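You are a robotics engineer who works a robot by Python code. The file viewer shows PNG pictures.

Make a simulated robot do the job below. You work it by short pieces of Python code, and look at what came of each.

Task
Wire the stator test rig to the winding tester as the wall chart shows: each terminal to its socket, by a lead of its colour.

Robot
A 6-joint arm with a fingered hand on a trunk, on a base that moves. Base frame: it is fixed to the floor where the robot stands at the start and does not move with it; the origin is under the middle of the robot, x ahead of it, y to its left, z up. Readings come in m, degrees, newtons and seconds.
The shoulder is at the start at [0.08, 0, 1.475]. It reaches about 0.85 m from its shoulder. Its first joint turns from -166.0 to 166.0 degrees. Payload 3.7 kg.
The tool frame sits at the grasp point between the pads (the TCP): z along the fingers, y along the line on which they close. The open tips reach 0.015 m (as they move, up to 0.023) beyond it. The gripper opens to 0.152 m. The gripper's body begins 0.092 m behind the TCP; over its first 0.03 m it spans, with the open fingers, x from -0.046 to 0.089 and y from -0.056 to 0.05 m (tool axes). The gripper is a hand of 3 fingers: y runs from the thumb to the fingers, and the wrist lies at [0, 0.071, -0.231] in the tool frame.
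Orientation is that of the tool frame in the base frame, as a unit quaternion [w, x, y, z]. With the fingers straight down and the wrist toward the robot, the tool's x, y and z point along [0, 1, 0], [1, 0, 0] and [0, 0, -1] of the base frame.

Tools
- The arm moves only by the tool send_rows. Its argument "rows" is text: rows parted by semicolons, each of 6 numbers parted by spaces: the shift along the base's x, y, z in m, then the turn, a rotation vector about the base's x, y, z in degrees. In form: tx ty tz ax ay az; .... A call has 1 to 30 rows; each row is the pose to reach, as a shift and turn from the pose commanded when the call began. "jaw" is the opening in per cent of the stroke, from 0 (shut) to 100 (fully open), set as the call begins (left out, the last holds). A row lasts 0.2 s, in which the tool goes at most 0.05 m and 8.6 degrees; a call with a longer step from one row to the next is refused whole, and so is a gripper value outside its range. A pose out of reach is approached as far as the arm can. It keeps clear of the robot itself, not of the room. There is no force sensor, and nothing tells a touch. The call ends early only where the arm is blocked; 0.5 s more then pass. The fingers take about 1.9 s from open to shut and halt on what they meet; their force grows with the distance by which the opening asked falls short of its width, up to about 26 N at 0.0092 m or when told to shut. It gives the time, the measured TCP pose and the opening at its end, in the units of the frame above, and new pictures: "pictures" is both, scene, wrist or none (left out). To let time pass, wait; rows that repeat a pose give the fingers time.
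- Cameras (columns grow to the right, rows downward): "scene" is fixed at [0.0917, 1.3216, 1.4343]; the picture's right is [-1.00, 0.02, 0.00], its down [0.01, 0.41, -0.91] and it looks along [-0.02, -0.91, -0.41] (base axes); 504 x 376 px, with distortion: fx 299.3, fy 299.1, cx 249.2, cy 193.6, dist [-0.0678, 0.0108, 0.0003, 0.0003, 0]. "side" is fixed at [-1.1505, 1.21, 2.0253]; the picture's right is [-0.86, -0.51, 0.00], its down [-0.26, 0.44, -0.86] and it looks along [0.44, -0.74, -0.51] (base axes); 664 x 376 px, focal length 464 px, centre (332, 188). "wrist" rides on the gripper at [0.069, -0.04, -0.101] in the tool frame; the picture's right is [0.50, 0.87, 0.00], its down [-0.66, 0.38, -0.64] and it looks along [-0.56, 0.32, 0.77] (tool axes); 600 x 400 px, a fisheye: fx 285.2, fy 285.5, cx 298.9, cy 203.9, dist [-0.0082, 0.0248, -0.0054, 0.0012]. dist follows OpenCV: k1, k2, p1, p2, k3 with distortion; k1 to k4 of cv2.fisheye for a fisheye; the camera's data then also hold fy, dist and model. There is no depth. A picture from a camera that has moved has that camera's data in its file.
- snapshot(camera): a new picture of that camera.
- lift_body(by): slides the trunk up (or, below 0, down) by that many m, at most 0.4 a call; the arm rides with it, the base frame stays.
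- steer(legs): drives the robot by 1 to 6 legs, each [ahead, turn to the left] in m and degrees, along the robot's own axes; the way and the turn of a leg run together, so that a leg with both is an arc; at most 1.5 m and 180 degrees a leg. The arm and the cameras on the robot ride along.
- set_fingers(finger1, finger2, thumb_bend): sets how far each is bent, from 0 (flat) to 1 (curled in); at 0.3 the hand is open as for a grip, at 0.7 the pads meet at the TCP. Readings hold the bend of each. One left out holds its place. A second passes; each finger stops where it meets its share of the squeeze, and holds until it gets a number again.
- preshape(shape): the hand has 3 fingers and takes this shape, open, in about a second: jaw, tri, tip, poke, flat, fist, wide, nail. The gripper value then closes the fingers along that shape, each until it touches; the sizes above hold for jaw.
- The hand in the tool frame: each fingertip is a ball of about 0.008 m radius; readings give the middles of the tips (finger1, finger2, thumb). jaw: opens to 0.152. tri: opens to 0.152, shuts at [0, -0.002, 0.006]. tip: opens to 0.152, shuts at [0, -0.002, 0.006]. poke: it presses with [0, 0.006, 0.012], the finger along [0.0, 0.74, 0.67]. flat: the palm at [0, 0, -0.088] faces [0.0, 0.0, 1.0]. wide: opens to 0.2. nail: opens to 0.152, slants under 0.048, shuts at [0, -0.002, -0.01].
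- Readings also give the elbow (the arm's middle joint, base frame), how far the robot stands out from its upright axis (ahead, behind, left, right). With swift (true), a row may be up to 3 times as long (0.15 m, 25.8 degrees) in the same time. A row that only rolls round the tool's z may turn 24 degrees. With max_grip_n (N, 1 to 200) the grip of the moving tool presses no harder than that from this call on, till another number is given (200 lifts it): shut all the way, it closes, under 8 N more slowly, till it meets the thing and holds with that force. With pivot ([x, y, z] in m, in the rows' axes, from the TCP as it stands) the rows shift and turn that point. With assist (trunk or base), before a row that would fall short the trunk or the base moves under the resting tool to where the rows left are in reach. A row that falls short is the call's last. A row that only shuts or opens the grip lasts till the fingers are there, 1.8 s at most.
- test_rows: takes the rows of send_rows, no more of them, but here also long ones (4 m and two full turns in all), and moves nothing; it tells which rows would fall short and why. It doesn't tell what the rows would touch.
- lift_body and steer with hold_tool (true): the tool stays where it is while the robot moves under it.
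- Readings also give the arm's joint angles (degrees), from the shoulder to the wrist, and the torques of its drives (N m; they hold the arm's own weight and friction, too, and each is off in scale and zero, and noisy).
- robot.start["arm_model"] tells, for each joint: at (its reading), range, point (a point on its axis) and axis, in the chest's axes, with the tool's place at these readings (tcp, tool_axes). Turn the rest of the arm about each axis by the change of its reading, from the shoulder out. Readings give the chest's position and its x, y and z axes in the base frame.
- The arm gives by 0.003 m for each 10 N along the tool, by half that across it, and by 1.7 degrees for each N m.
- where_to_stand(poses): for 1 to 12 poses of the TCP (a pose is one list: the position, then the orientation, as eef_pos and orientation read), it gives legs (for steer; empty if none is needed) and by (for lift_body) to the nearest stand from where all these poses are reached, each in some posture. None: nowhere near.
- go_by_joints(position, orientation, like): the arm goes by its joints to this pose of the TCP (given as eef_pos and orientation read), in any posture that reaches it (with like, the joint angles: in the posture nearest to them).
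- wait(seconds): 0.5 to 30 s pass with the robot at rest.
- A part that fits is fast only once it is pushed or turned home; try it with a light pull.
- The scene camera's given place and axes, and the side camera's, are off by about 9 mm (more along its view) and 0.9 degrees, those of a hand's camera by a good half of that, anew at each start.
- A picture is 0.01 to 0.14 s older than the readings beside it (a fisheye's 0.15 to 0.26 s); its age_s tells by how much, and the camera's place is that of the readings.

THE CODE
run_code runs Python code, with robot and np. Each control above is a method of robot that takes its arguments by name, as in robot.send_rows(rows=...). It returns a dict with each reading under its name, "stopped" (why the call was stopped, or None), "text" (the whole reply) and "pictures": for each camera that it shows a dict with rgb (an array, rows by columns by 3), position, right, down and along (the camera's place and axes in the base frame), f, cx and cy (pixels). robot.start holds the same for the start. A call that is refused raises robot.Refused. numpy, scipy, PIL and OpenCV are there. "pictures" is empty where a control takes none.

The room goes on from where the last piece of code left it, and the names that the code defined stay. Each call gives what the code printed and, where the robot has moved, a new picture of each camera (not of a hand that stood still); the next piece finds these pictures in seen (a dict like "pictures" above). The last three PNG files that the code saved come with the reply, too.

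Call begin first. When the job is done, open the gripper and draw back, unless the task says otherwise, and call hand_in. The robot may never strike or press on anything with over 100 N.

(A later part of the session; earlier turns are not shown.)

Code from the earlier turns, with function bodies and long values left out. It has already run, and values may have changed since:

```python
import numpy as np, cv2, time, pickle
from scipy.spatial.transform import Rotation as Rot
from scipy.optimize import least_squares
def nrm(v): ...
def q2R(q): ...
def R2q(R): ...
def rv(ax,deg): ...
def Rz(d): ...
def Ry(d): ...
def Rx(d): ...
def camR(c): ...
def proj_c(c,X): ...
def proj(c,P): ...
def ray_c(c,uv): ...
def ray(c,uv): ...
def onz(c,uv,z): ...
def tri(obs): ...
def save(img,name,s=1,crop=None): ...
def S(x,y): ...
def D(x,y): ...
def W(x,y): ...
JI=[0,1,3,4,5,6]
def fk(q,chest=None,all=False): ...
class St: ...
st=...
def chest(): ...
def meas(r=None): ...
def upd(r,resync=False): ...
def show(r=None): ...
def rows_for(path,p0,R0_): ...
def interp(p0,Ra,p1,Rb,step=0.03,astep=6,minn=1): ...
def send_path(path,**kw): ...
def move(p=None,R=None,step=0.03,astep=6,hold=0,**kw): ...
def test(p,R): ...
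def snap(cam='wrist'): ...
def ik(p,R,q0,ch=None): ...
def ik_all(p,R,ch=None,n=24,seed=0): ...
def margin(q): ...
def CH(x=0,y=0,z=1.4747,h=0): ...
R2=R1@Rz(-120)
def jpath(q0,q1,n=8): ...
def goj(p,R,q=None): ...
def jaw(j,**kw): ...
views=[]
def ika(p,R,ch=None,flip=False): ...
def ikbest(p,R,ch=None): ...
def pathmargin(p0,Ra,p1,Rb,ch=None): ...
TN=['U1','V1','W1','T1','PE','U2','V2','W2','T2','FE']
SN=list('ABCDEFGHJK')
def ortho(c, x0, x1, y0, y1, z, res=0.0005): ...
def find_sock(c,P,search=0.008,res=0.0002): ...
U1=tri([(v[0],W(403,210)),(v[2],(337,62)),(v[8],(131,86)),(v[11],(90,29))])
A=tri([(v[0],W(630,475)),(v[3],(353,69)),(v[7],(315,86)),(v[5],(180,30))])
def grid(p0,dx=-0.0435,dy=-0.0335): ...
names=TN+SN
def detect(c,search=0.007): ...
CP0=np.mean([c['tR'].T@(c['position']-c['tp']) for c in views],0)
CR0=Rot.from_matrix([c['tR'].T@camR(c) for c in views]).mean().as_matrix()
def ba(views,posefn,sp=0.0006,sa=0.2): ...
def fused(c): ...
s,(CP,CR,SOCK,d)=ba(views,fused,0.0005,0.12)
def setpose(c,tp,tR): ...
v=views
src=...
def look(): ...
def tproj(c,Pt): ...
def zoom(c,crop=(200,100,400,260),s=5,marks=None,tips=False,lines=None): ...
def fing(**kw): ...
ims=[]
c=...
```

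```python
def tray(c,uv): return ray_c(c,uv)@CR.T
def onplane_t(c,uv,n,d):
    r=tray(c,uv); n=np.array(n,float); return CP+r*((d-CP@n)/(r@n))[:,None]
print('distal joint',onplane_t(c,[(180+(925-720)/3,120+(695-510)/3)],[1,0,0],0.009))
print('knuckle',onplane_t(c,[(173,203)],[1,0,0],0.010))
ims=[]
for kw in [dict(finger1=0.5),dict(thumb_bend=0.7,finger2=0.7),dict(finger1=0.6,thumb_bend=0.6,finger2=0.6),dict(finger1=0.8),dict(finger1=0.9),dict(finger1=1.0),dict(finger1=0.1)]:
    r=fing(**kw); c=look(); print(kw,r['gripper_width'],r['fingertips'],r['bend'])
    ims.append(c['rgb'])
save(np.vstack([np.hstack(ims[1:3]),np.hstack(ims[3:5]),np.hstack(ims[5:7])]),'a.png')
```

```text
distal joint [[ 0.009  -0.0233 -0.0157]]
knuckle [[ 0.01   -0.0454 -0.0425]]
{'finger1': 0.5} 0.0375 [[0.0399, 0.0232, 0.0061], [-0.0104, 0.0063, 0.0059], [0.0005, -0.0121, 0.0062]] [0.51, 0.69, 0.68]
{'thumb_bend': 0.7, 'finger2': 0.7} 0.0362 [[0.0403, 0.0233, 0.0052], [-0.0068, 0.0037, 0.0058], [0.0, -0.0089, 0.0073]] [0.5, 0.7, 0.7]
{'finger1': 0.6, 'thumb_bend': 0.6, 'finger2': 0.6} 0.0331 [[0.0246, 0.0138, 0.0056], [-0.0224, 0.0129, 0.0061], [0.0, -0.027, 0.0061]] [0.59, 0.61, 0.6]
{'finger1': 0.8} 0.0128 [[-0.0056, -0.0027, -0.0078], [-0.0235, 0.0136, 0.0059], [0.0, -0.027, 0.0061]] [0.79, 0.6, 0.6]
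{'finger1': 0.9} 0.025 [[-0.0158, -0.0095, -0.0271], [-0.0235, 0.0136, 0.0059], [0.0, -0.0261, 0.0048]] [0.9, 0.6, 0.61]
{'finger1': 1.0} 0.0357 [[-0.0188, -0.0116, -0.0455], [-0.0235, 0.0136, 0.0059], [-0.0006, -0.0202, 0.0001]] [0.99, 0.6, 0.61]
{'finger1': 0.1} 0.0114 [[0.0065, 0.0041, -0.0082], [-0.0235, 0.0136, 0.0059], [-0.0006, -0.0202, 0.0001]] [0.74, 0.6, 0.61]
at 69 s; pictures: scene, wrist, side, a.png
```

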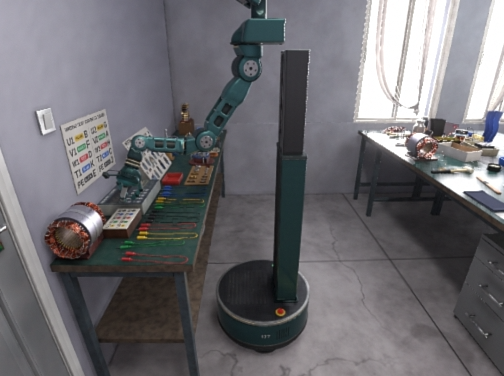

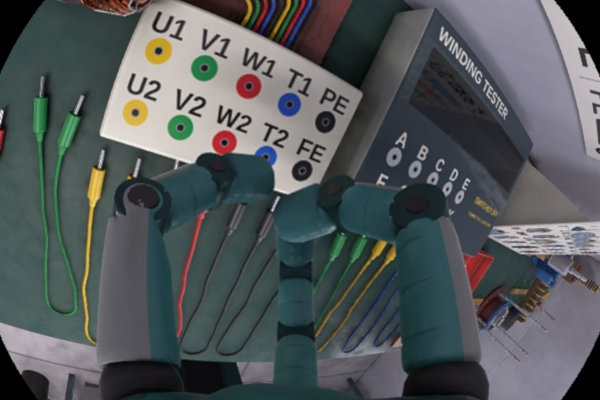

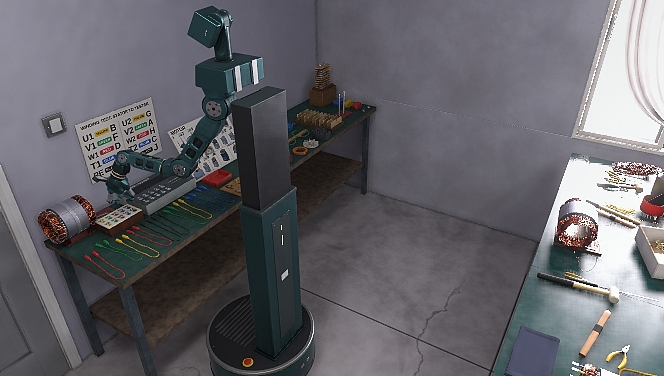

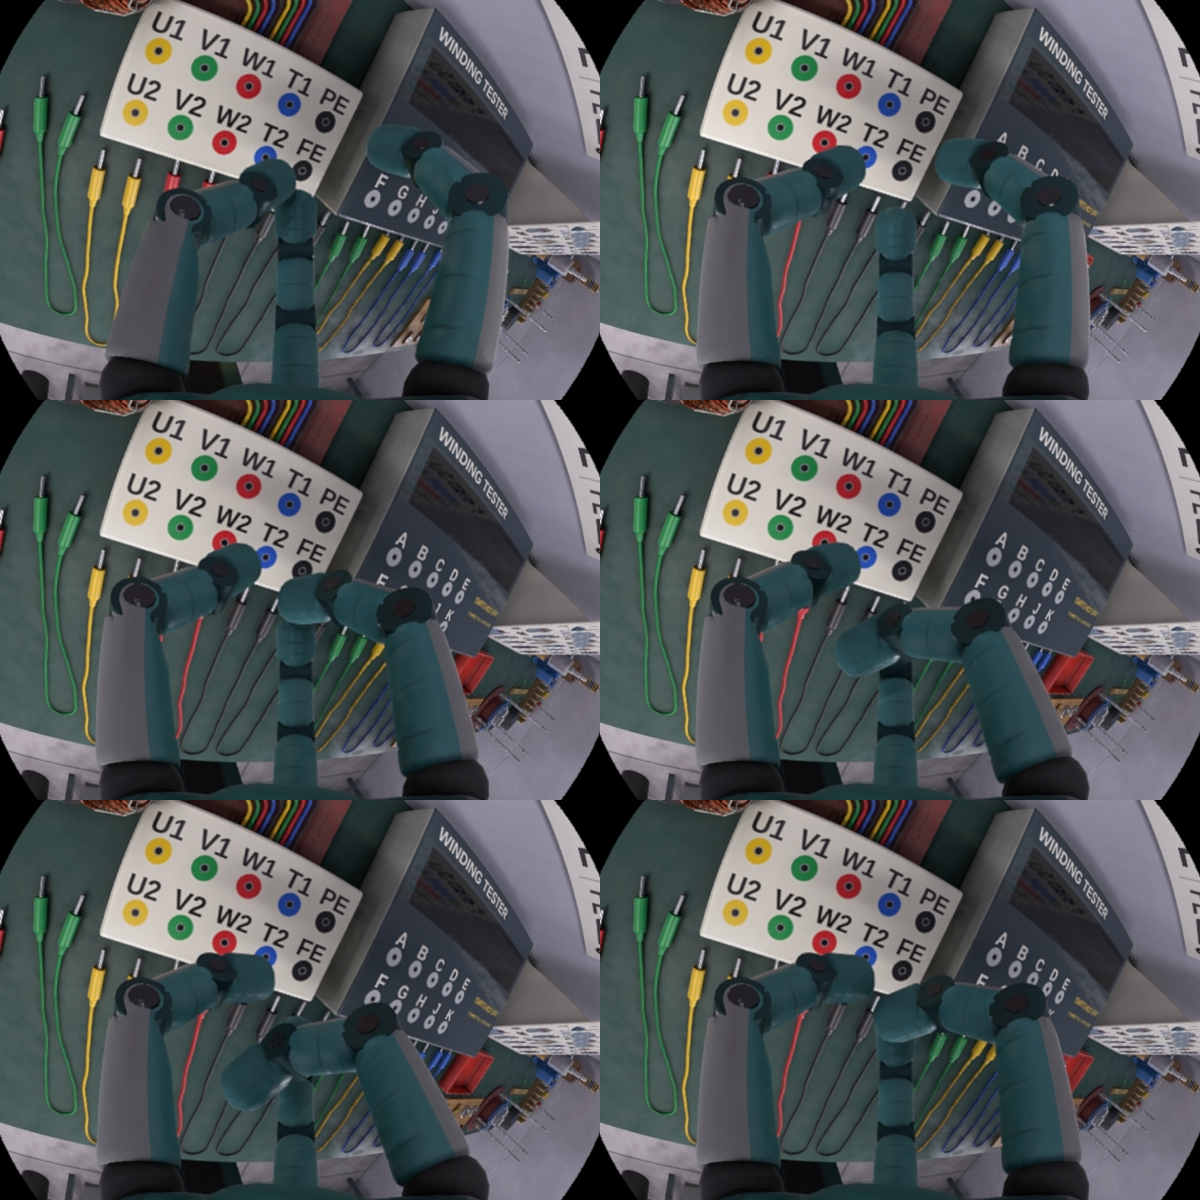

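```python
src=r'''
U_T=np.array([0.866025,0.5,0]); L_T=np.array([-0.5,0.866025,0]); Z_T=np.array([0,0,1.])
ULZ=np.array([U_T,L_T,Z_T])
def ulz(P): return np.asarray(P)@ULZ.T
TABLE=0.762
def Rpick(th,yaw=0): return Rz(yaw)@Ry(-(90-th))@R2
def trunk(z):
    d=z-st.r['chest position'][2]
    if abs(d)>0.004:
        p,R=st.p.copy(),st.R.copy()
        upd(robot.lift_body(by=float(d),hold_tool=True),resync=True)
def sync():
    # no move: check that the commanded pose is what I think
    pm,Rm=meas(); print('cmd-meas',(st.p-pm).round(4),np.degrees(Rot.from_matrix(st.R@Rm.T).as_rotvec()).round(2))
'''
open('h8.py','w').write(src); exec(src)
r=upd(robot.preshape(shape='tip')); r=jaw(100); print(r['fingertips'],r['bend'])
r=jaw(30); print(r['fingertips'],r['bend'])
move([0.50,0.28,0.92],Rpick(45))
trunk(1.30); show()
print(pathmargin(st.p,st.R,[0.49,0.40,0.83],Rpick(45)))
move([0.49,0.40,0.83],Rpick(45),hold=2); c=look(); sync()
save(c['rgb'],'a.png',2)
save(ortho(c,0.42,0.60,0.32,0.47,0.768,0.0002),'b.png')
```

```text
[[0.0731, 0.0417, 0.0066], [-0.0726, 0.0428, 0.0061], [0.0001, -0.0841, 0.0055]] [0.3, 0.3, 0.31]
[[0.0255, 0.0144, 0.0058], [-0.0263, 0.0148, 0.006], [0.0002, -0.0295, 0.0057]] [0.59, 0.59, 0.58]
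t 76.4 p [0.5007 0.2796 0.9208] z [ 0.71  -0.005 -0.705] y [ 0.344 -0.87   0.352] w 0.0448 q [-37.9, 15.4, 0.0, 110.7, 13.9, -88.4, 89.0] bend [0.58, 0.58, 0.58]
(31, 7)
cmd-meas [-0.0003 -0.0015 -0.0006] [ 0.14 -0.32 -0.15]
at 78 s; pictures: scene, wrist, side, a.png, b.png
```

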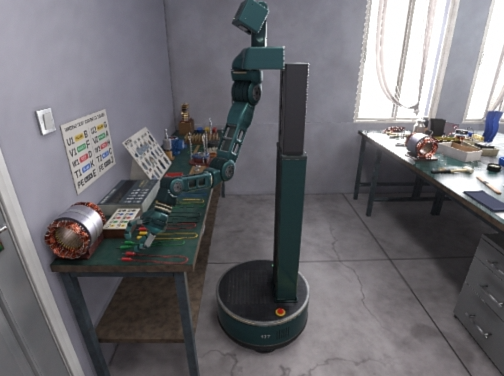

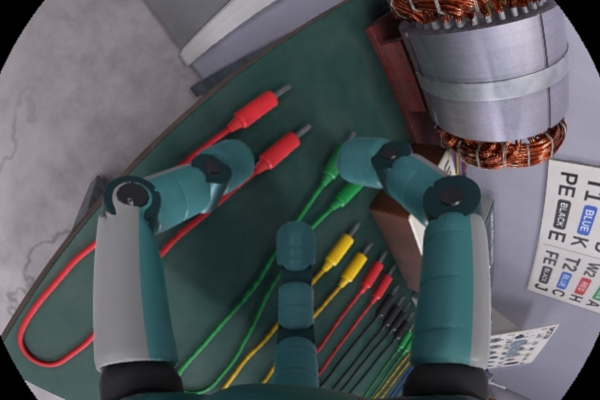

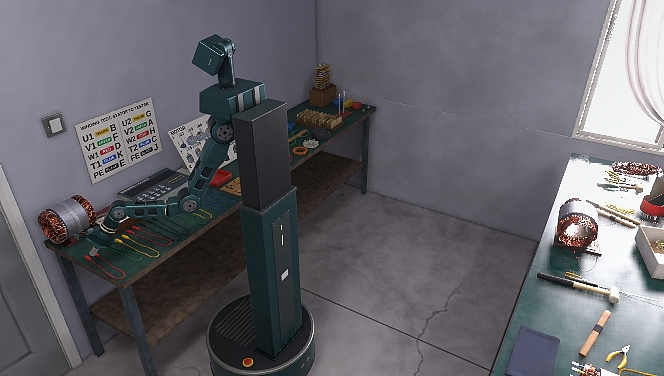

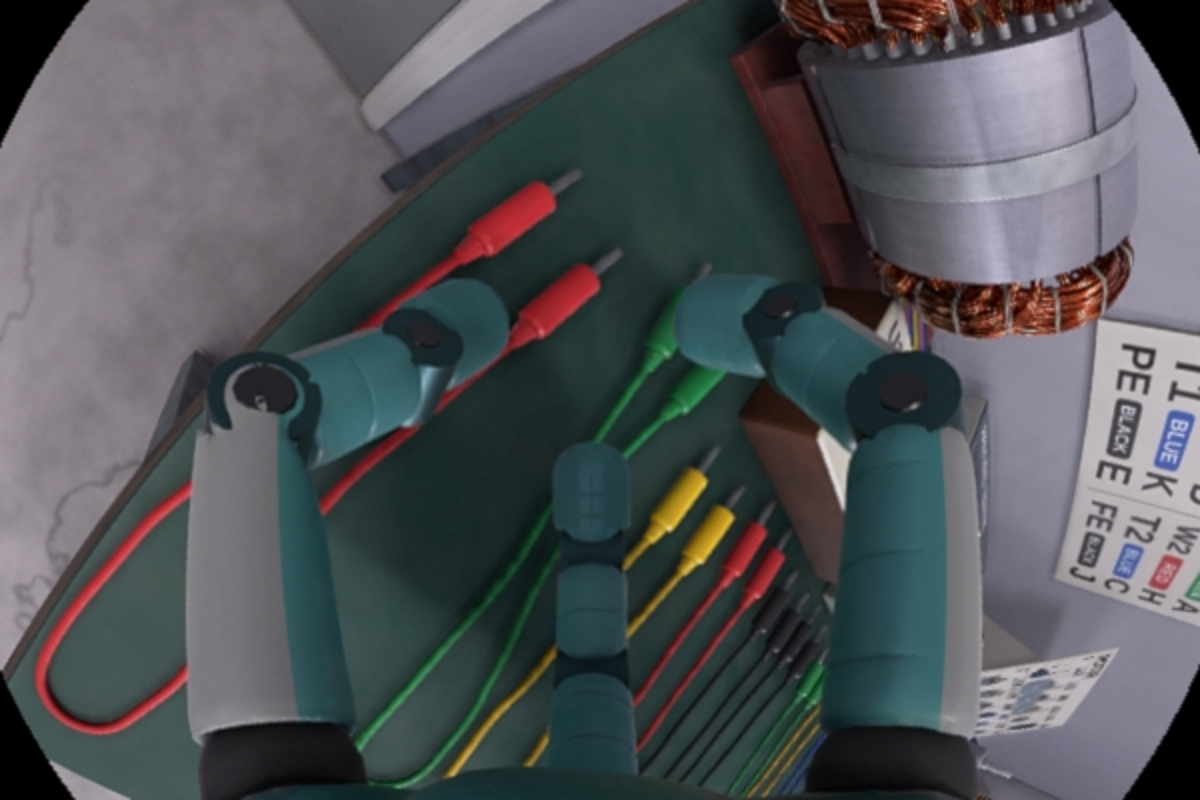

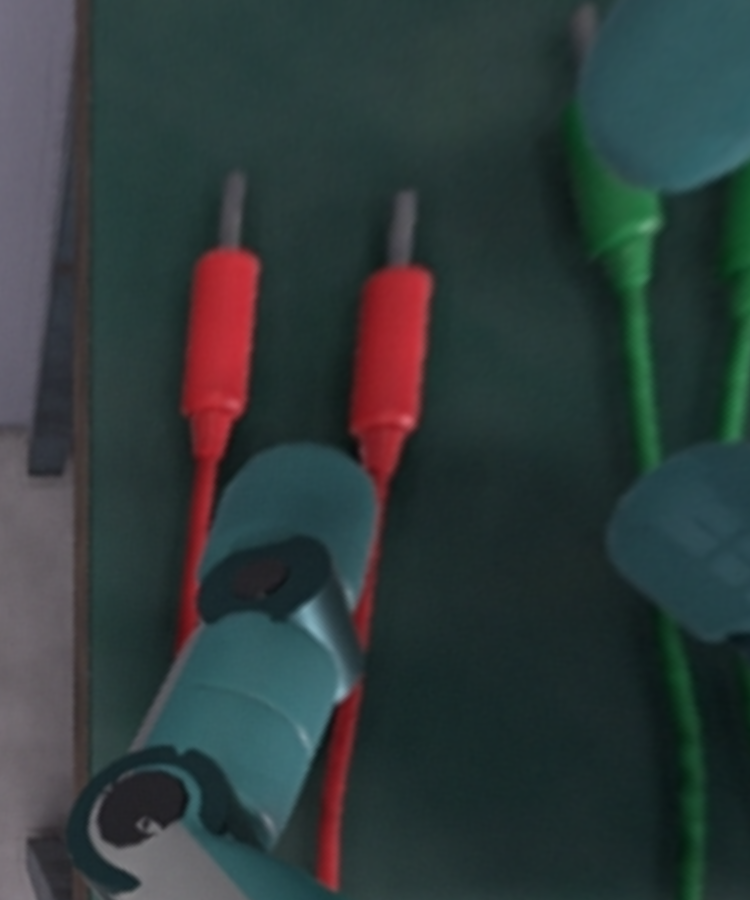

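```python
src=r'''
from scipy.optimize import minimize
from scipy.ndimage import map_coordinates
PL=dict(r=0.006,h=0.015,pin=0.016,rp=0.002,rel=0.009)
def sil(P,a,eye,PL=PL):
    # outline points of a plug (centre P, axis a toward the pin) seen from eye; gives points, outward 3D normals, tags
    v=P-eye; s=nrm(np.cross(a,v)); w=np.cross(s,a); w=w if w@v>0 else -w   # w: away from the eye, across the axis
    D=abs(w@v); pts=[];nn=[];tag=[]
    r,h=PL['r'],PL['h']
    for sg in (1,-1):
        for t in np.linspace(-h+.002,h-.002,12):
            n=sg*s*np.sqrt(1-(r/D)**2)-w*r/D
            pts.append(P+a*t+n*r); nn.append(sg*s); tag.append(0)
        for t in np.linspace(h+.005,h+PL['pin']-.002,6):
            pts.append(P+a*t+sg*s*PL['rp']); nn.append(sg*s); tag.append(1)
    fr=(P+a*h-eye)@a>0   # the front face looks away from the eye
    for ang in (-65,-50,-35,35,50,65) if not fr else (-65,-45,-22,0,22,45,65):
        e=np.radians(ang); n=np.sin(e)*s+np.cos(e)*(-w if fr else w)
        pts.append(P+a*h+n*r); nn.append(nrm(a*np.cos(e)+s*np.sin(e)*abs(nrm(v)@a))); tag.append(2)
    bk=(P-a*h-eye)@a>0
    for ang in (-70,-55,55,70):
        e=np.radians(ang); n=np.sin(e)*s+np.cos(e)*(w if bk else -w)
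        pts.append(P-a*h+n*r); nn.append(nrm(-a*np.cos(e)+s*np.sin(e)*abs(nrm(v)@a))); tag.append(3)
    dd=nrm(a-nrm(v)*(a@nrm(v)))
    for e in np.radians([-35,0,35]):
        n=dd*np.cos(e)+s*np.sin(e)
        pts.append(P+a*(h+PL['pin']-PL['rp'])+n*PL['rp']); nn.append(n); tag.append(4)
    return np.array(pts),np.array(nn),np.array(tag)
def prep(c,sig):
    k='g%.1f'%sig
    if k not in c:
        im=np.sqrt(c['rgb'].astype(np.float32)+4)*10
        im=cv2.GaussianBlur(im,(0,0),sig)
        c[k]=(cv2.Sobel(im,cv2.CV_32F,1,0)/8,cv2.Sobel(im,cv2.CV_32F,0,1)/8)
    return c[k]
def edge_score(c,pf,pts,nn,sig,wts=None):
    uv=pf(pts); n2=nrm(pf(pts+nn*0.0005)-uv); gx,gy=prep(c,sig)
    g=np.stack([map_coordinates(gx[...,k],[uv[:,1],uv[:,0]],order=1)*n2[:,0]+map_coordinates(gy[...,k],[uv[:,1],uv[:,0]],order=1)*n2[:,1] for k in range(3)],1)
    m=np.sqrt(np.linalg.norm(g,axis=1)*sig+0.3)
    return m if wts is None else m*wts
def outline(pf,P,a,eye,PL=PL):
    s=nrm(np.cross(a,P-eye)); w=np.cross(s,a); r,h=PL['r'],PL['h']; e=np.linspace(0,2*np.pi,25)[:,None]
    L=[pf(P+a*t+r*(np.cos(e)*s+np.sin(e)*w)) for t in (h,-h)]
    for sg in (1,-1):
        L.append(pf(np.array([P+a*t+sg*s*r for t in (-h,h)])))
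    L.append(pf(np.array([P+a*h+s*PL['rp'],P+a*(h+PL['pin']-.002)+s*PL['rp'],P+a*(h+PL['pin']),P+a*(h+PL['pin']-.002)-s*PL['rp'],P+a*h-s*PL['rp']])))
    return L
def adir(yaw,pitch=0): 
    return np.array([np.cos(np.radians(yaw))*np.cos(np.radians(pitch)),np.sin(np.radians(yaw))*np.cos(np.radians(pitch)),np.sin(np.radians(pitch))])
def fit_table(cs,x,y,yaw,z=0.768,freez=False,rng=0.003):
    def sc(v,sig):
        P=np.array([v[0]/1000,v[1]/1000,v[3]/1000 if freez else z]); a=adir(v[2]*3); t=0
        for c in cs:
            pts,nn,tag=sil(P,a,c['position']); t+=edge_score(c,lambda X:proj(c,X),pts,nn,sig).mean()
        return -t
    best=None
    g=np.arange(-rng,rng+1e-9,0.0015)*1000
    cand=sorted([(sc([x*1000+dx,y*1000+dy,yaw/3+dw,z*1000],1.2),dx,dy,dw) for dx in g for dy in g for dw in (-1.5,0,1.5)])[:3]
    for _,dx,dy,dw in cand:
        v=np.array([x*1000+dx,y*1000+dy,yaw/3+dw,z*1000])
        for sig in (1.2,0.7):
            s=minimize(sc,v,args=(sig,),method='Nelder-Mead',options=dict(initial_simplex=np.vstack([v,v+np.eye(4)*0.6]),xatol=0.03,fatol=1e-3)); v=s.x
        if best is None or s.fun<best[0]: best=(s.fun,v)
    v=best[1]
    return np.array([v[0]/1000,v[1]/1000,v[3]/1000 if freez else z]),v[2]*3,-best[0]
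def show_world(c,P,a,s=6,half=(60,45)):
    uv=proj(c,P)[0].astype(int); x0=int(np.clip(uv[0]-half[0],0,600-2*half[0])); y0=int(np.clip(uv[1]-half[1],0,400-2*half[1]))
    return zoom(c,(x0,y0,x0+2*half[0],y0+2*half[1]),s,lines=outline(lambda X:proj(c,X),P,a,c['position']))
'''
open('h9.py','w').write(src); exec(src)
P,yaw,scv=fit_table([c],0.5303,0.3917,-5); print(P,yaw,scv)
ims=[show_world(c,P,adir(yaw))]
P2,yaw2,scv=fit_table([c,views[2],views[0]],0.5303,0.3917,-5,freez=True); print(P2,yaw2,scv)
P3,yaw3,scv=fit_table([views[2],views[11],views[0]],0.521,0.282,0,freez=True); print(P3,yaw3,scv)
ims.append(show_world(views[11],P3,adir(yaw3)))
P3,yaw3,scv=fit_table([views[3],views[5],views[1]],0.525,-0.021,0,freez=True); print(P3,yaw3,scv)
save(np.hstack(ims),'a.png')
```

```text
[0.529  0.3921 0.768 ] -5.919276568746234 3.4596457032935484
[0.5284 0.3929 0.7698] -5.786511639276282 10.411497114135543
[0.521  0.2822 0.7682] -0.4776398470383779 12.288607893540275
[ 0.5244 -0.0234  0.7698] 4.814325475351121 8.894411245966033
at 78 s; pictures: a.png
```

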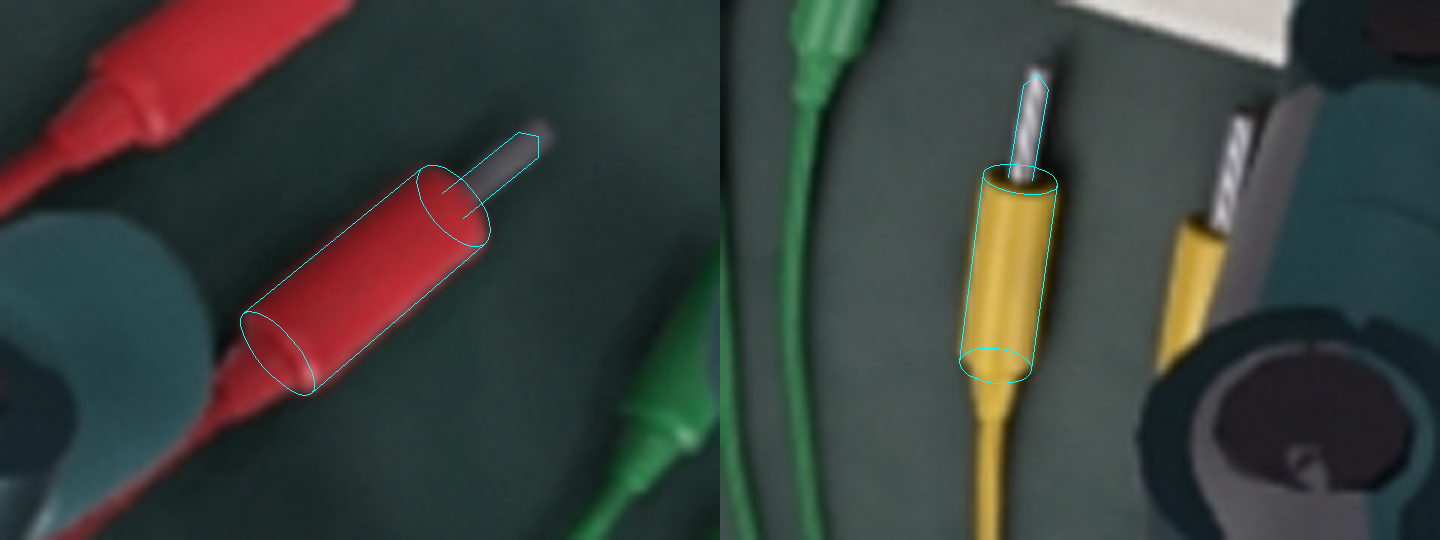

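```python
PL['pin']=0.018
src=r'''
def jac(q=None):
    q=np.array(q if q is not None else st.r['joint angles'],float); ch=chest(); p,R=fk(q,ch); J=[]
    for i in JI:
        d=q.copy(); d[i]+=0.01; p2,R2_=fk(d,ch)
        J.append(np.r_[p2-p,Rot.from_matrix(R2_@R.T).as_rotvec()]/np.radians(0.01))
    return np.array(J).T
def tau(): return np.array(st.r['joint torques'])[JI]
def force(t0):
    J=jac()[:3]; w=np.array([1,1,1,3,3,3.])
    return -np.linalg.lstsq(J.T*w[:,None],(tau()-t0)*w,rcond=None)[0]
def tips_ulz(): return (ulz(st.r['fingertips'])*1000).round(1).tolist()
def tips_w():
    p,R=meas(); return p+np.array(st.r['fingertips'])@R.T
def Gt(d): return -d/2*U_T+0.006*Z_T
'''
open('h10.py','w').write(src); exec(src)
r=fing(finger1=0.6,finger2=0.62,thumb_bend=0.62); print(tips_ulz(),r['bend'])
P=np.array([0.5288,0.3924,0.7685]); yaw=-6; TH=40
Rp=Rpick(TH,yaw); a=adir(yaw)
g=P-a*0.003
def pick_pose(h,d=0.0175): 
    return np.array([g[0],g[1],TABLE+h])-Rp@Gt(d)
move(pick_pose(0.035),Rp,hold=1); c=look(); ims=[zoom(c,(180,100,420,290),3,lines=outline(lambda X:proj(c,X),P,a,c['position']))]
print(fit_table([c],P[0],P[1],yaw,z=0.7685))
move(pick_pose(0.018),step=0.005,hold=1); t0=tau()
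c=look(); ims.append(zoom(c,(180,100,420,290),3,lines=outline(lambda X:proj(c,X),P,a,c['position'])))
print(tips_w())
save(np.hstack(ims),'a.png')
```

```text
[[28.2, 0.3, 6.4], [-12.5, 21.0, 6.4], [-11.8, -20.7, 7.0]] [0.6, 0.62, 0.62]
(array([0.5261, 0.393 , 0.7685]), np.float64(-5.738900450902767), np.float64(2.5394839471885926))
[[0.5494 0.392  0.8063]
 [0.5212 0.3739 0.7753]
 [0.5261 0.4152 0.7753]]
at 81 s; pictures: scene, wrist, side, a.png
```

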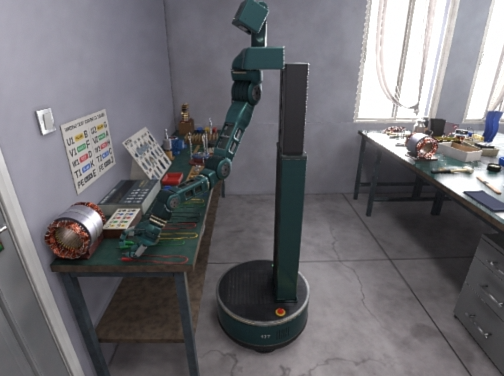

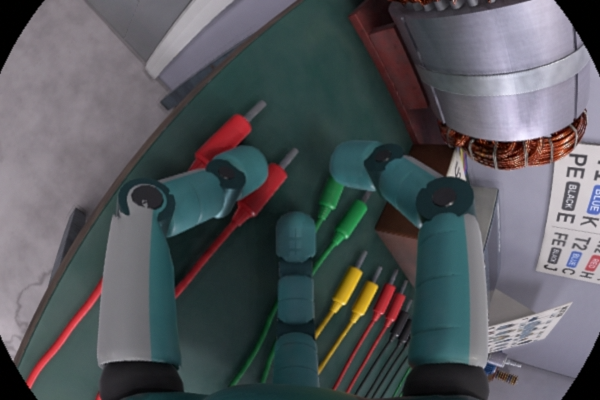

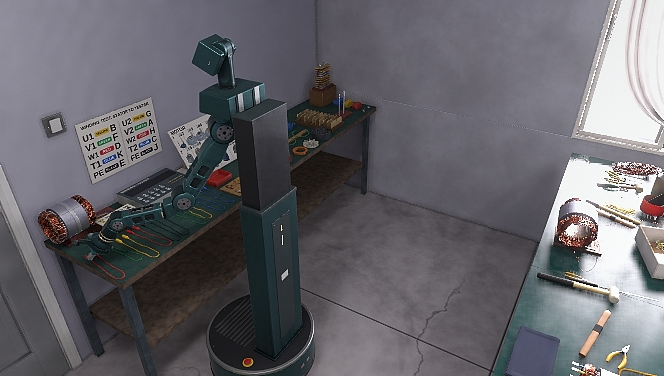

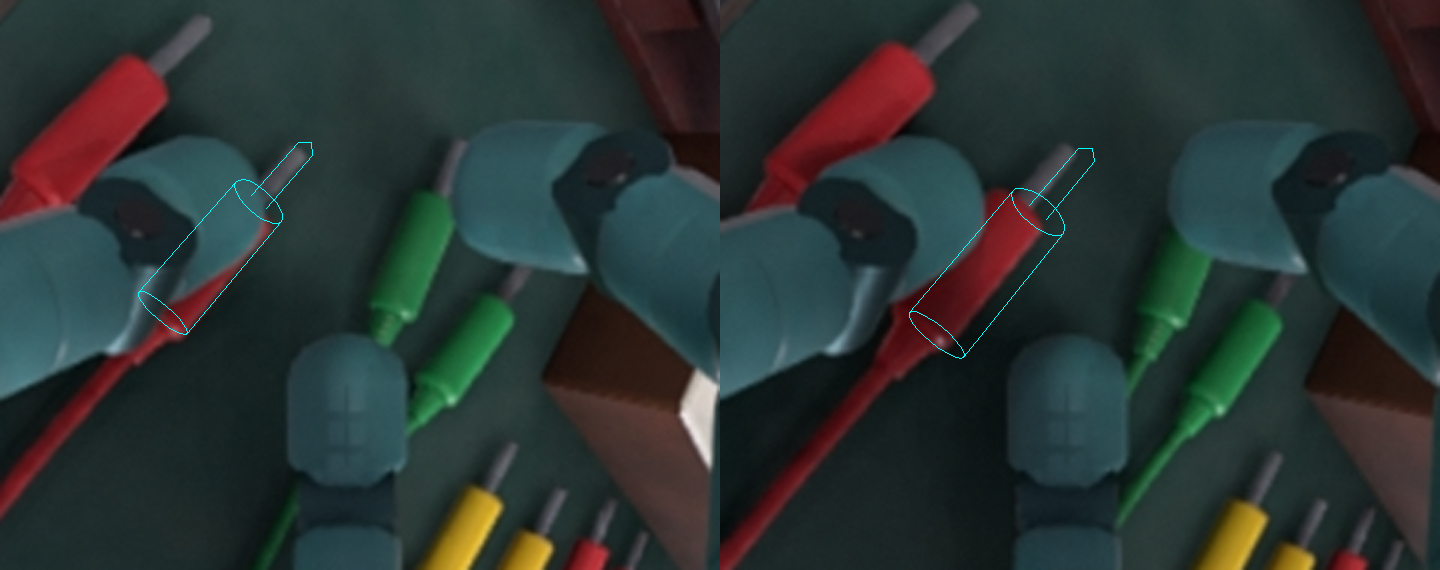

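```python
c2=look(); print(c['age_s'],c2['age_s'],c2['fp']-c['fp'])
ims=[zoom(c2,(180,100,420,290),3,lines=outline(lambda X:proj(c2,X),P,a,c2['position']))]
r=fing(finger2=0.64,thumb_bend=0.64); print(tips_ulz(),r['bend'])
t0=tau()
for h in (0.016,0.014,0.012,0.011,0.010):
    move(pick_pose(h),hold=1); print(h,tips_ulz(),tips_w()[1:,2],(meas()[0]-st.p).round(4),(tau()-t0).round(2),force(t0).round(1))
upd(robot.wait(seconds=0.5)); c=look(); ims.append(zoom(c,(180,100,420,290),3,lines=outline(lambda X:proj(c,X),P,a,c['position'])))
save(np.hstack(ims),'a.png')
```

```text
0.245 0.245 [0. 0. 0.]
[[28.2, 0.3, 6.4], [-9.7, 18.0, 6.2], [-9.7, -17.8, 6.0]] [0.6, 0.64, 0.64]
0.016 [[28.2, 0.3, 6.4], [-9.7, 18.0, 6.2], [-9.7, -17.8, 6.0]] [0.7765 0.7766] [-0.0003  0.0003 -0.0007] [ 0.3   0.39  0.42  0.02  0.02 -0.02] [ 0.1  0.2 -0.7]
0.014 [[28.2, 0.3, 6.4], [-9.7, 18.0, 6.2], [-9.7, -17.8, 6.0]] [0.7753 0.7754] [-0.0002  0.0009  0.0001] [ 0.51 -0.15  0.32  0.11 -0.2  -0.07] [ 0.6  0.8 -0.5]
0.012 [[28.2, 0.3, 6.4], [-9.7, 18.0, 6.2], [-9.7, -17.8, 6.0]] [0.7729 0.773 ] [ 0.0009 -0.0004 -0.0003] [ 0.05  1.05  0.93  0.    0.   -0.08] [ 1.8  0.9 -3. ]
0.011 [[28.2, 0.3, 6.4], [-9.7, 18.0, 6.2], [-9.7, -17.8, 6.0]] [0.7713 0.7714] [-0.0008 -0.0002 -0.0009] [ 0.14  0.97  0.3  -0.05  0.02 -0.02] [ 0.5  0.4 -1.6]
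0.01 [[28.2, 0.3, 6.4], [-9.7, 18.0, 6.2], [-9.7, -17.8, 6.0]] [0.7714 0.7715] [-0.0008 -0.0002  0.0002] [ 0.25 -0.29  0.71  0.   -0.02 -0.07] [ 0.8  0.8 -1.1]
at 85 s; pictures: scene, wrist, side, a.png
```

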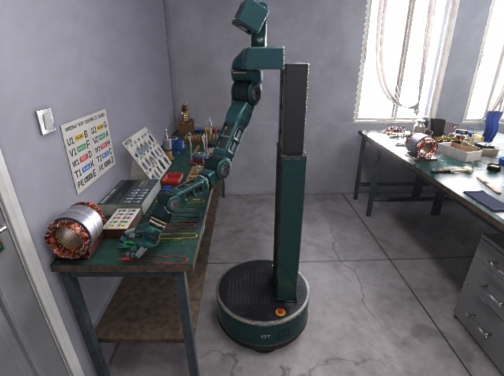

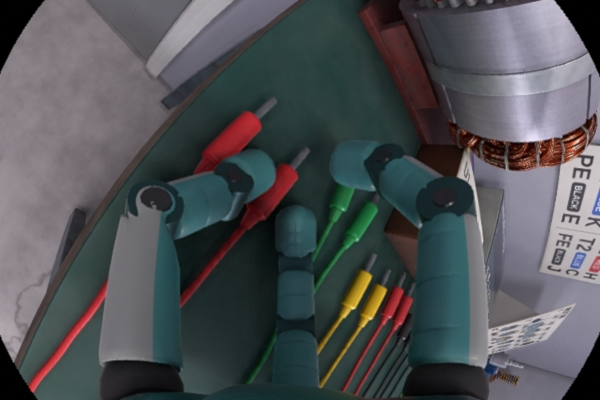

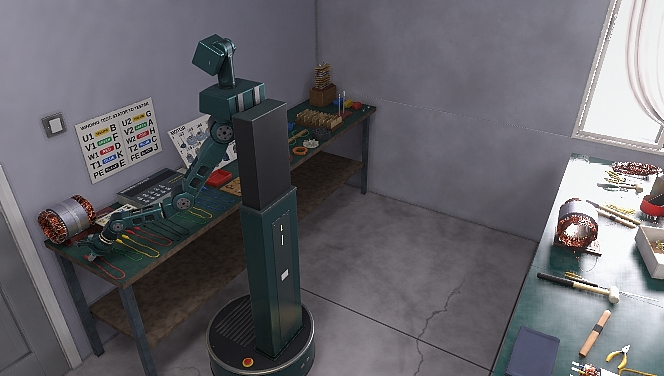

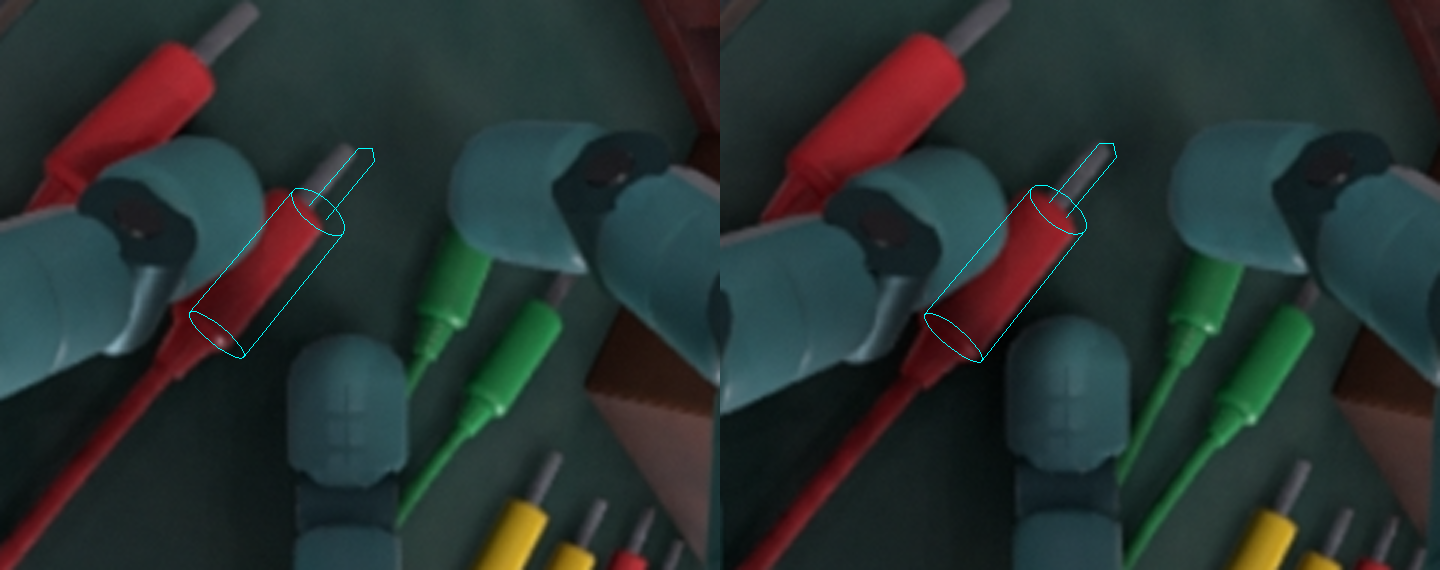

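```python
for h in (0.009,0.008,0.007,0.006):
    move(pick_pose(h),hold=1); print(h,tips_ulz(),tips_w()[1:,2],(meas()[0]-st.p).round(4),(tau()-t0).round(2),force(t0).round(1))
    if force(t0)[2]>5: break
c=look(); save(zoom(c,(180,100,420,290),3,lines=outline(lambda X:proj(c,X),P,a,c['position'])),'a.png')
```

```text
0.009 [[28.2, 0.3, 6.4], [-9.7, 18.0, 6.2], [-9.7, -17.8, 6.0]] [0.7711 0.7712] [ 0.0004 -0.      0.0009] [ 0.13  0.94  0.43  0.07 -0.12  0.  ] [ 1.6  0.8 -2.2]
0.008 [[28.2, 0.3, 6.4], [-9.7, 18.0, 6.2], [-10.2, -15.9, 6.4]] [0.7708 0.7702] [0.0003 0.0003 0.0016] [ 0.31 -0.57 -0.26  0.09 -0.36  0.07] [ 1.3  1.4 -0.4]
0.007 [[28.2, 0.3, 6.4], [-9.7, 18.0, 6.2], [-10.3, -17.5, 5.3]] [0.7706 0.7707] [ 0.0008 -0.0004  0.0024] [ 0.11 -1.5  -1.55  0.4  -0.57  0.23] [ 0.1 -0.1  3.4]
0.006 [[28.2, 0.3, 6.4], [-9.7, 18.0, 6.2], [-9.7, -15.3, 5.9]] [0.7701 0.7705] [-0.001   0.0024  0.003 ] [ 1.01 -2.68 -1.62  0.46 -0.83  0.32] [-0.1  1.1  4.3]
at 88 s; pictures: scene, wrist, side, a.png
```

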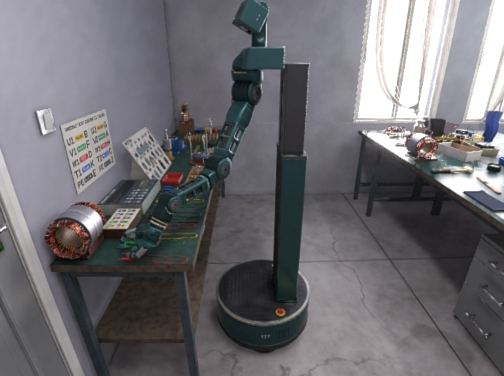

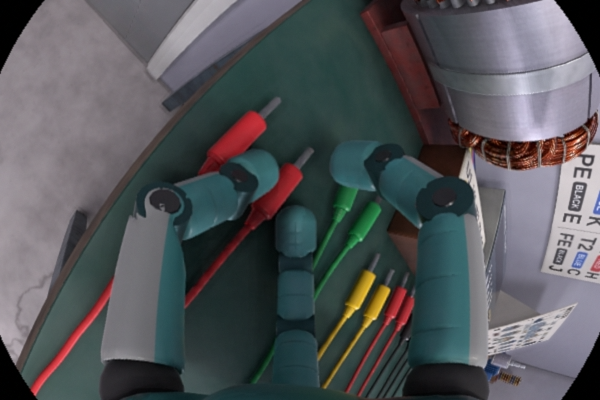

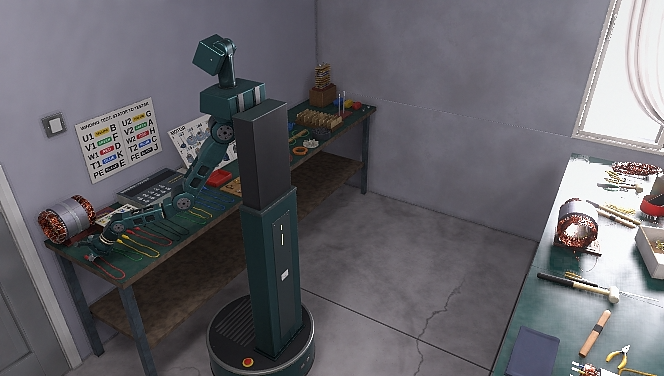

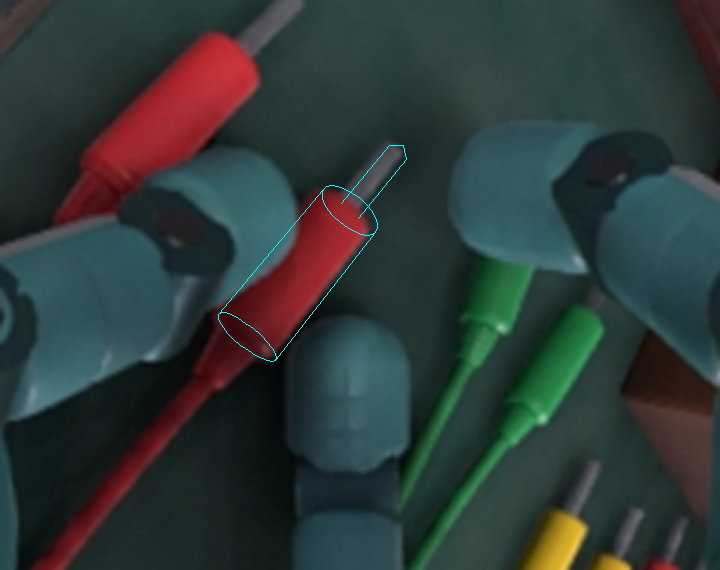

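```python
move(pick_pose(0.0075),hold=1)
ims=[]
r=fing(finger2=0.70,thumb_bend=0.70); print(tips_ulz(),r['bend'],tips_w()[1:,2],force(t0).round(1))
c=look(); ims.append(zoom(c,(180,100,420,290),3))
move(pick_pose(0.03),step=0.006,hold=2); print(tips_ulz(),st.r['bend'])
c=look(); ims.append(zoom(c,(180,100,420,290),3))
save(np.hstack(ims),'a.png')
```

```text
[[28.2, 0.3, 6.4], [-7.3, 12.7, 7.2], [-4.5, -7.8, 4.8]] [0.6, 0.67, 0.69] [0.7715 0.7751] [1.  2.8 1.3]
[[28.2, 0.3, 6.4], [-5.0, 9.3, 6.2], [-4.7, -6.4, 8.1]] [0.6, 0.69, 0.7]
at 92 s; pictures: scene, wrist, side, a.png
```

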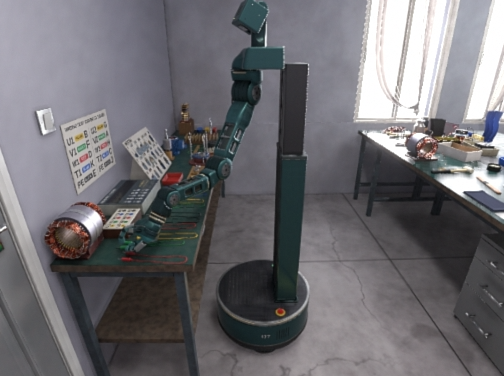

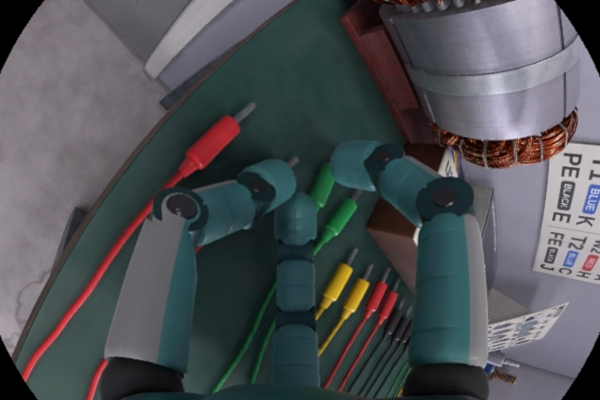

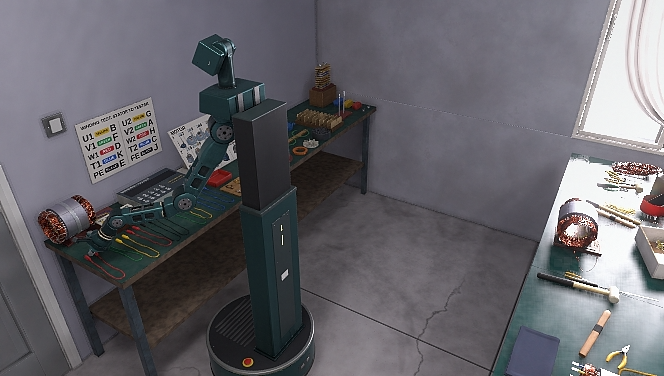

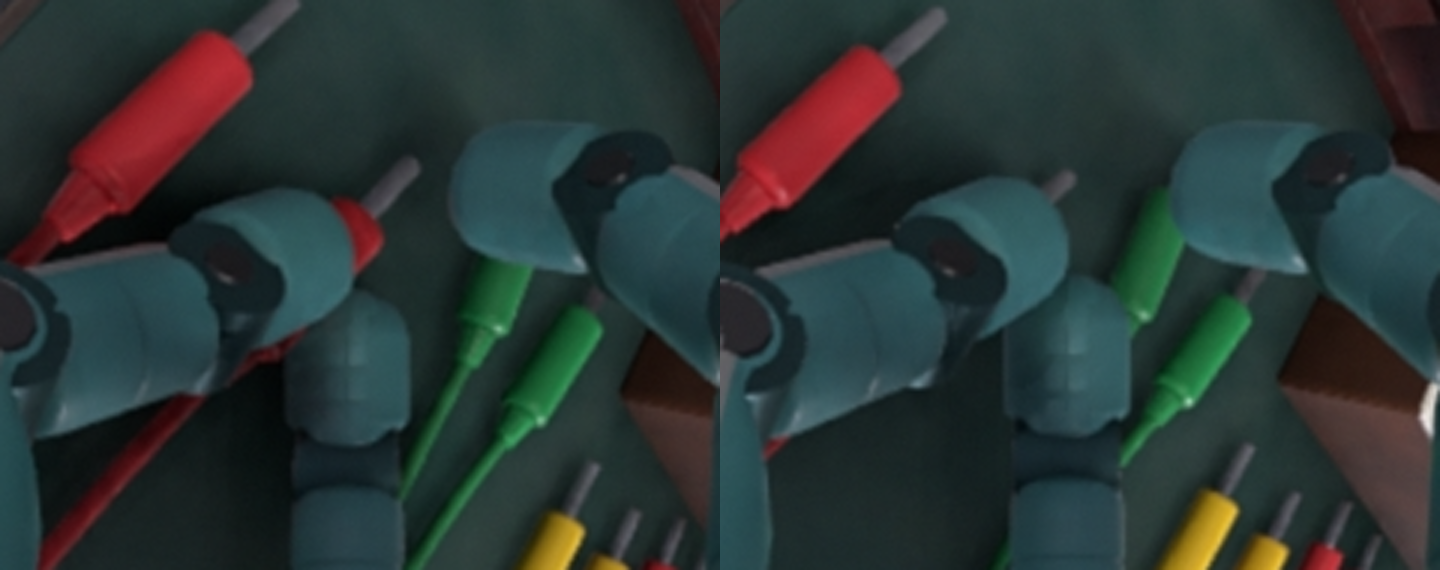

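```python
src=r'''
def fused(c):
    L=[(c['tp'],c['tR']),(c['pos0']-c['R0']@CR0.T@CP0,c['R0']@CR0.T)]
    if 'q' in c: L.append(fk(c['q'],c['ch']))
    p=np.mean([a for a,b in L],0); R=Rot.from_matrix([b for a,b in L]).mean().as_matrix()
    if 'cp' in c and np.linalg.norm(p-c['cp'])<0.003:
        p=0.4*p+0.6*(c['cp']+[0.0003,-0.0002,0.0003])
    return p,R
def z4(c,**k): return zoom(c,(180,100,420,290),3,**k)
'''
open('h11.py','w').write(src); exec(src)
r=fing(finger2=0.5,thumb_bend=0.5)
move(pick_pose(0.04),hold=1); c=look()
P,yaw,s_=fit_table([c],P[0],P[1]-0.002,yaw,z=0.7685); print(P,yaw,s_)
save(z4(c,lines=outline(lambda X:proj(c,X),P,adir(yaw),c['position'])),'a.png')
```

```text
[0.531  0.3867 0.7685] -15.610488478639105 3.186838833090574
at 94 s; pictures: scene, wrist, side, a.png
```

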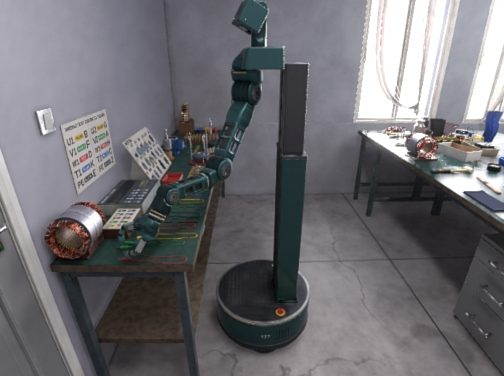

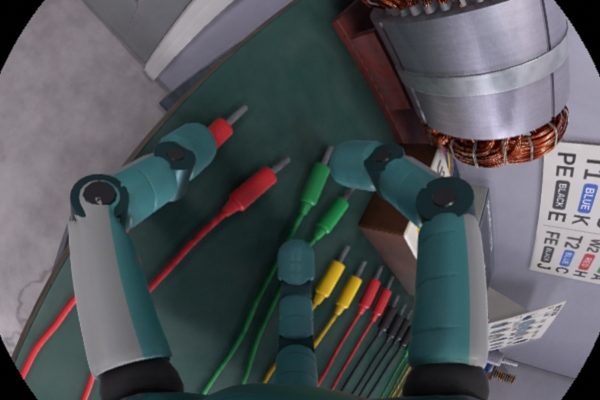

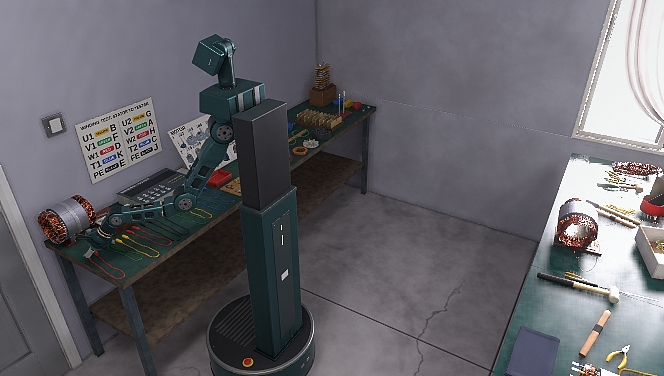

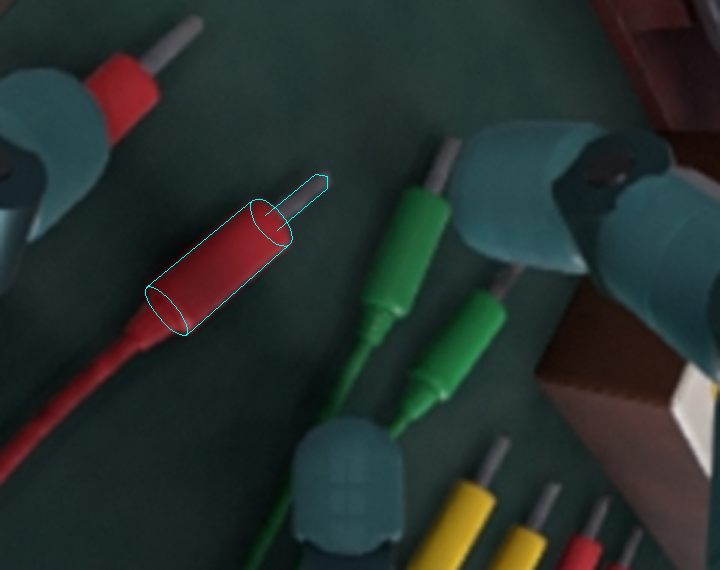

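```python
TH=45; Rp=Rpick(TH,yaw); a=adir(yaw); g=P-a*0.002
def dof(b): return 0.0204-(b-0.64)*0.205
def ppose(zt,b): return np.array([g[0],g[1],zt])-Rp@Gt(dof(b))
fing(finger2=0.635,thumb_bend=0.635)
move(ppose(0.80,0.635),Rp); move(ppose(0.775,0.635),step=0.008,hold=1); t0=tau()
ims=[]
move(ppose(0.7705,0.635),hold=1)
for b in (0.65,0.66,0.67,0.68):
    r=fing(finger2=b,thumb_bend=b)
    move(ppose(0.7697,min(b,0.67)),hold=1)
    print(b,tips_ulz(),st.r['bend'],tips_w()[1:,2],force(t0).round(1))
    c=look(); ims.append(zoom(c,(220,130,360,250),3))
move(st.p+[0,0,0.02],step=0.005,hold=2); print(tips_ulz(),st.r['bend'])
c=look(); ims.append(zoom(c,(220,130,360,250),3)); ims.append(ims[-1]*0)
save(np.vstack([np.hstack(ims[:3]),np.hstack(ims[3:])]),'a.png')
```

```text
0.65 [[28.2, 0.3, 6.4], [-8.4, 14.8, 5.3], [-8.8, -16.0, 5.5]] [0.6, 0.65, 0.65] [0.7714 0.7709] [ 0.6 -0.1  0.5]
0.66 [[28.2, 0.3, 6.4], [-8.2, 13.8, 5.8], [-8.6, -15.5, 5.4]] [0.6, 0.66, 0.64] [0.7713 0.7712] [1.5 0.4 0.4]
0.67 [[28.2, 0.3, 6.4], [-8.5, 11.9, 6.7], [-6.2, -10.4, 6.2]] [0.6, 0.66, 0.68] [0.7685 0.7704] [-0.2 -0.5  1.5]
0.68 [[28.2, 0.3, 6.4], [-7.0, 11.2, 7.7], [-5.6, -10.3, 8.6]] [0.6, 0.67, 0.7] [0.7694 0.7698] [-1.8 -0.6  3.6]
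[[28.2, 0.3, 6.4], [-5.7, 10.8, 8.5], [-6.6, -10.7, 8.1]] [0.6, 0.67, 0.69]
at 106 s; pictures: scene, wrist, side, a.png
```

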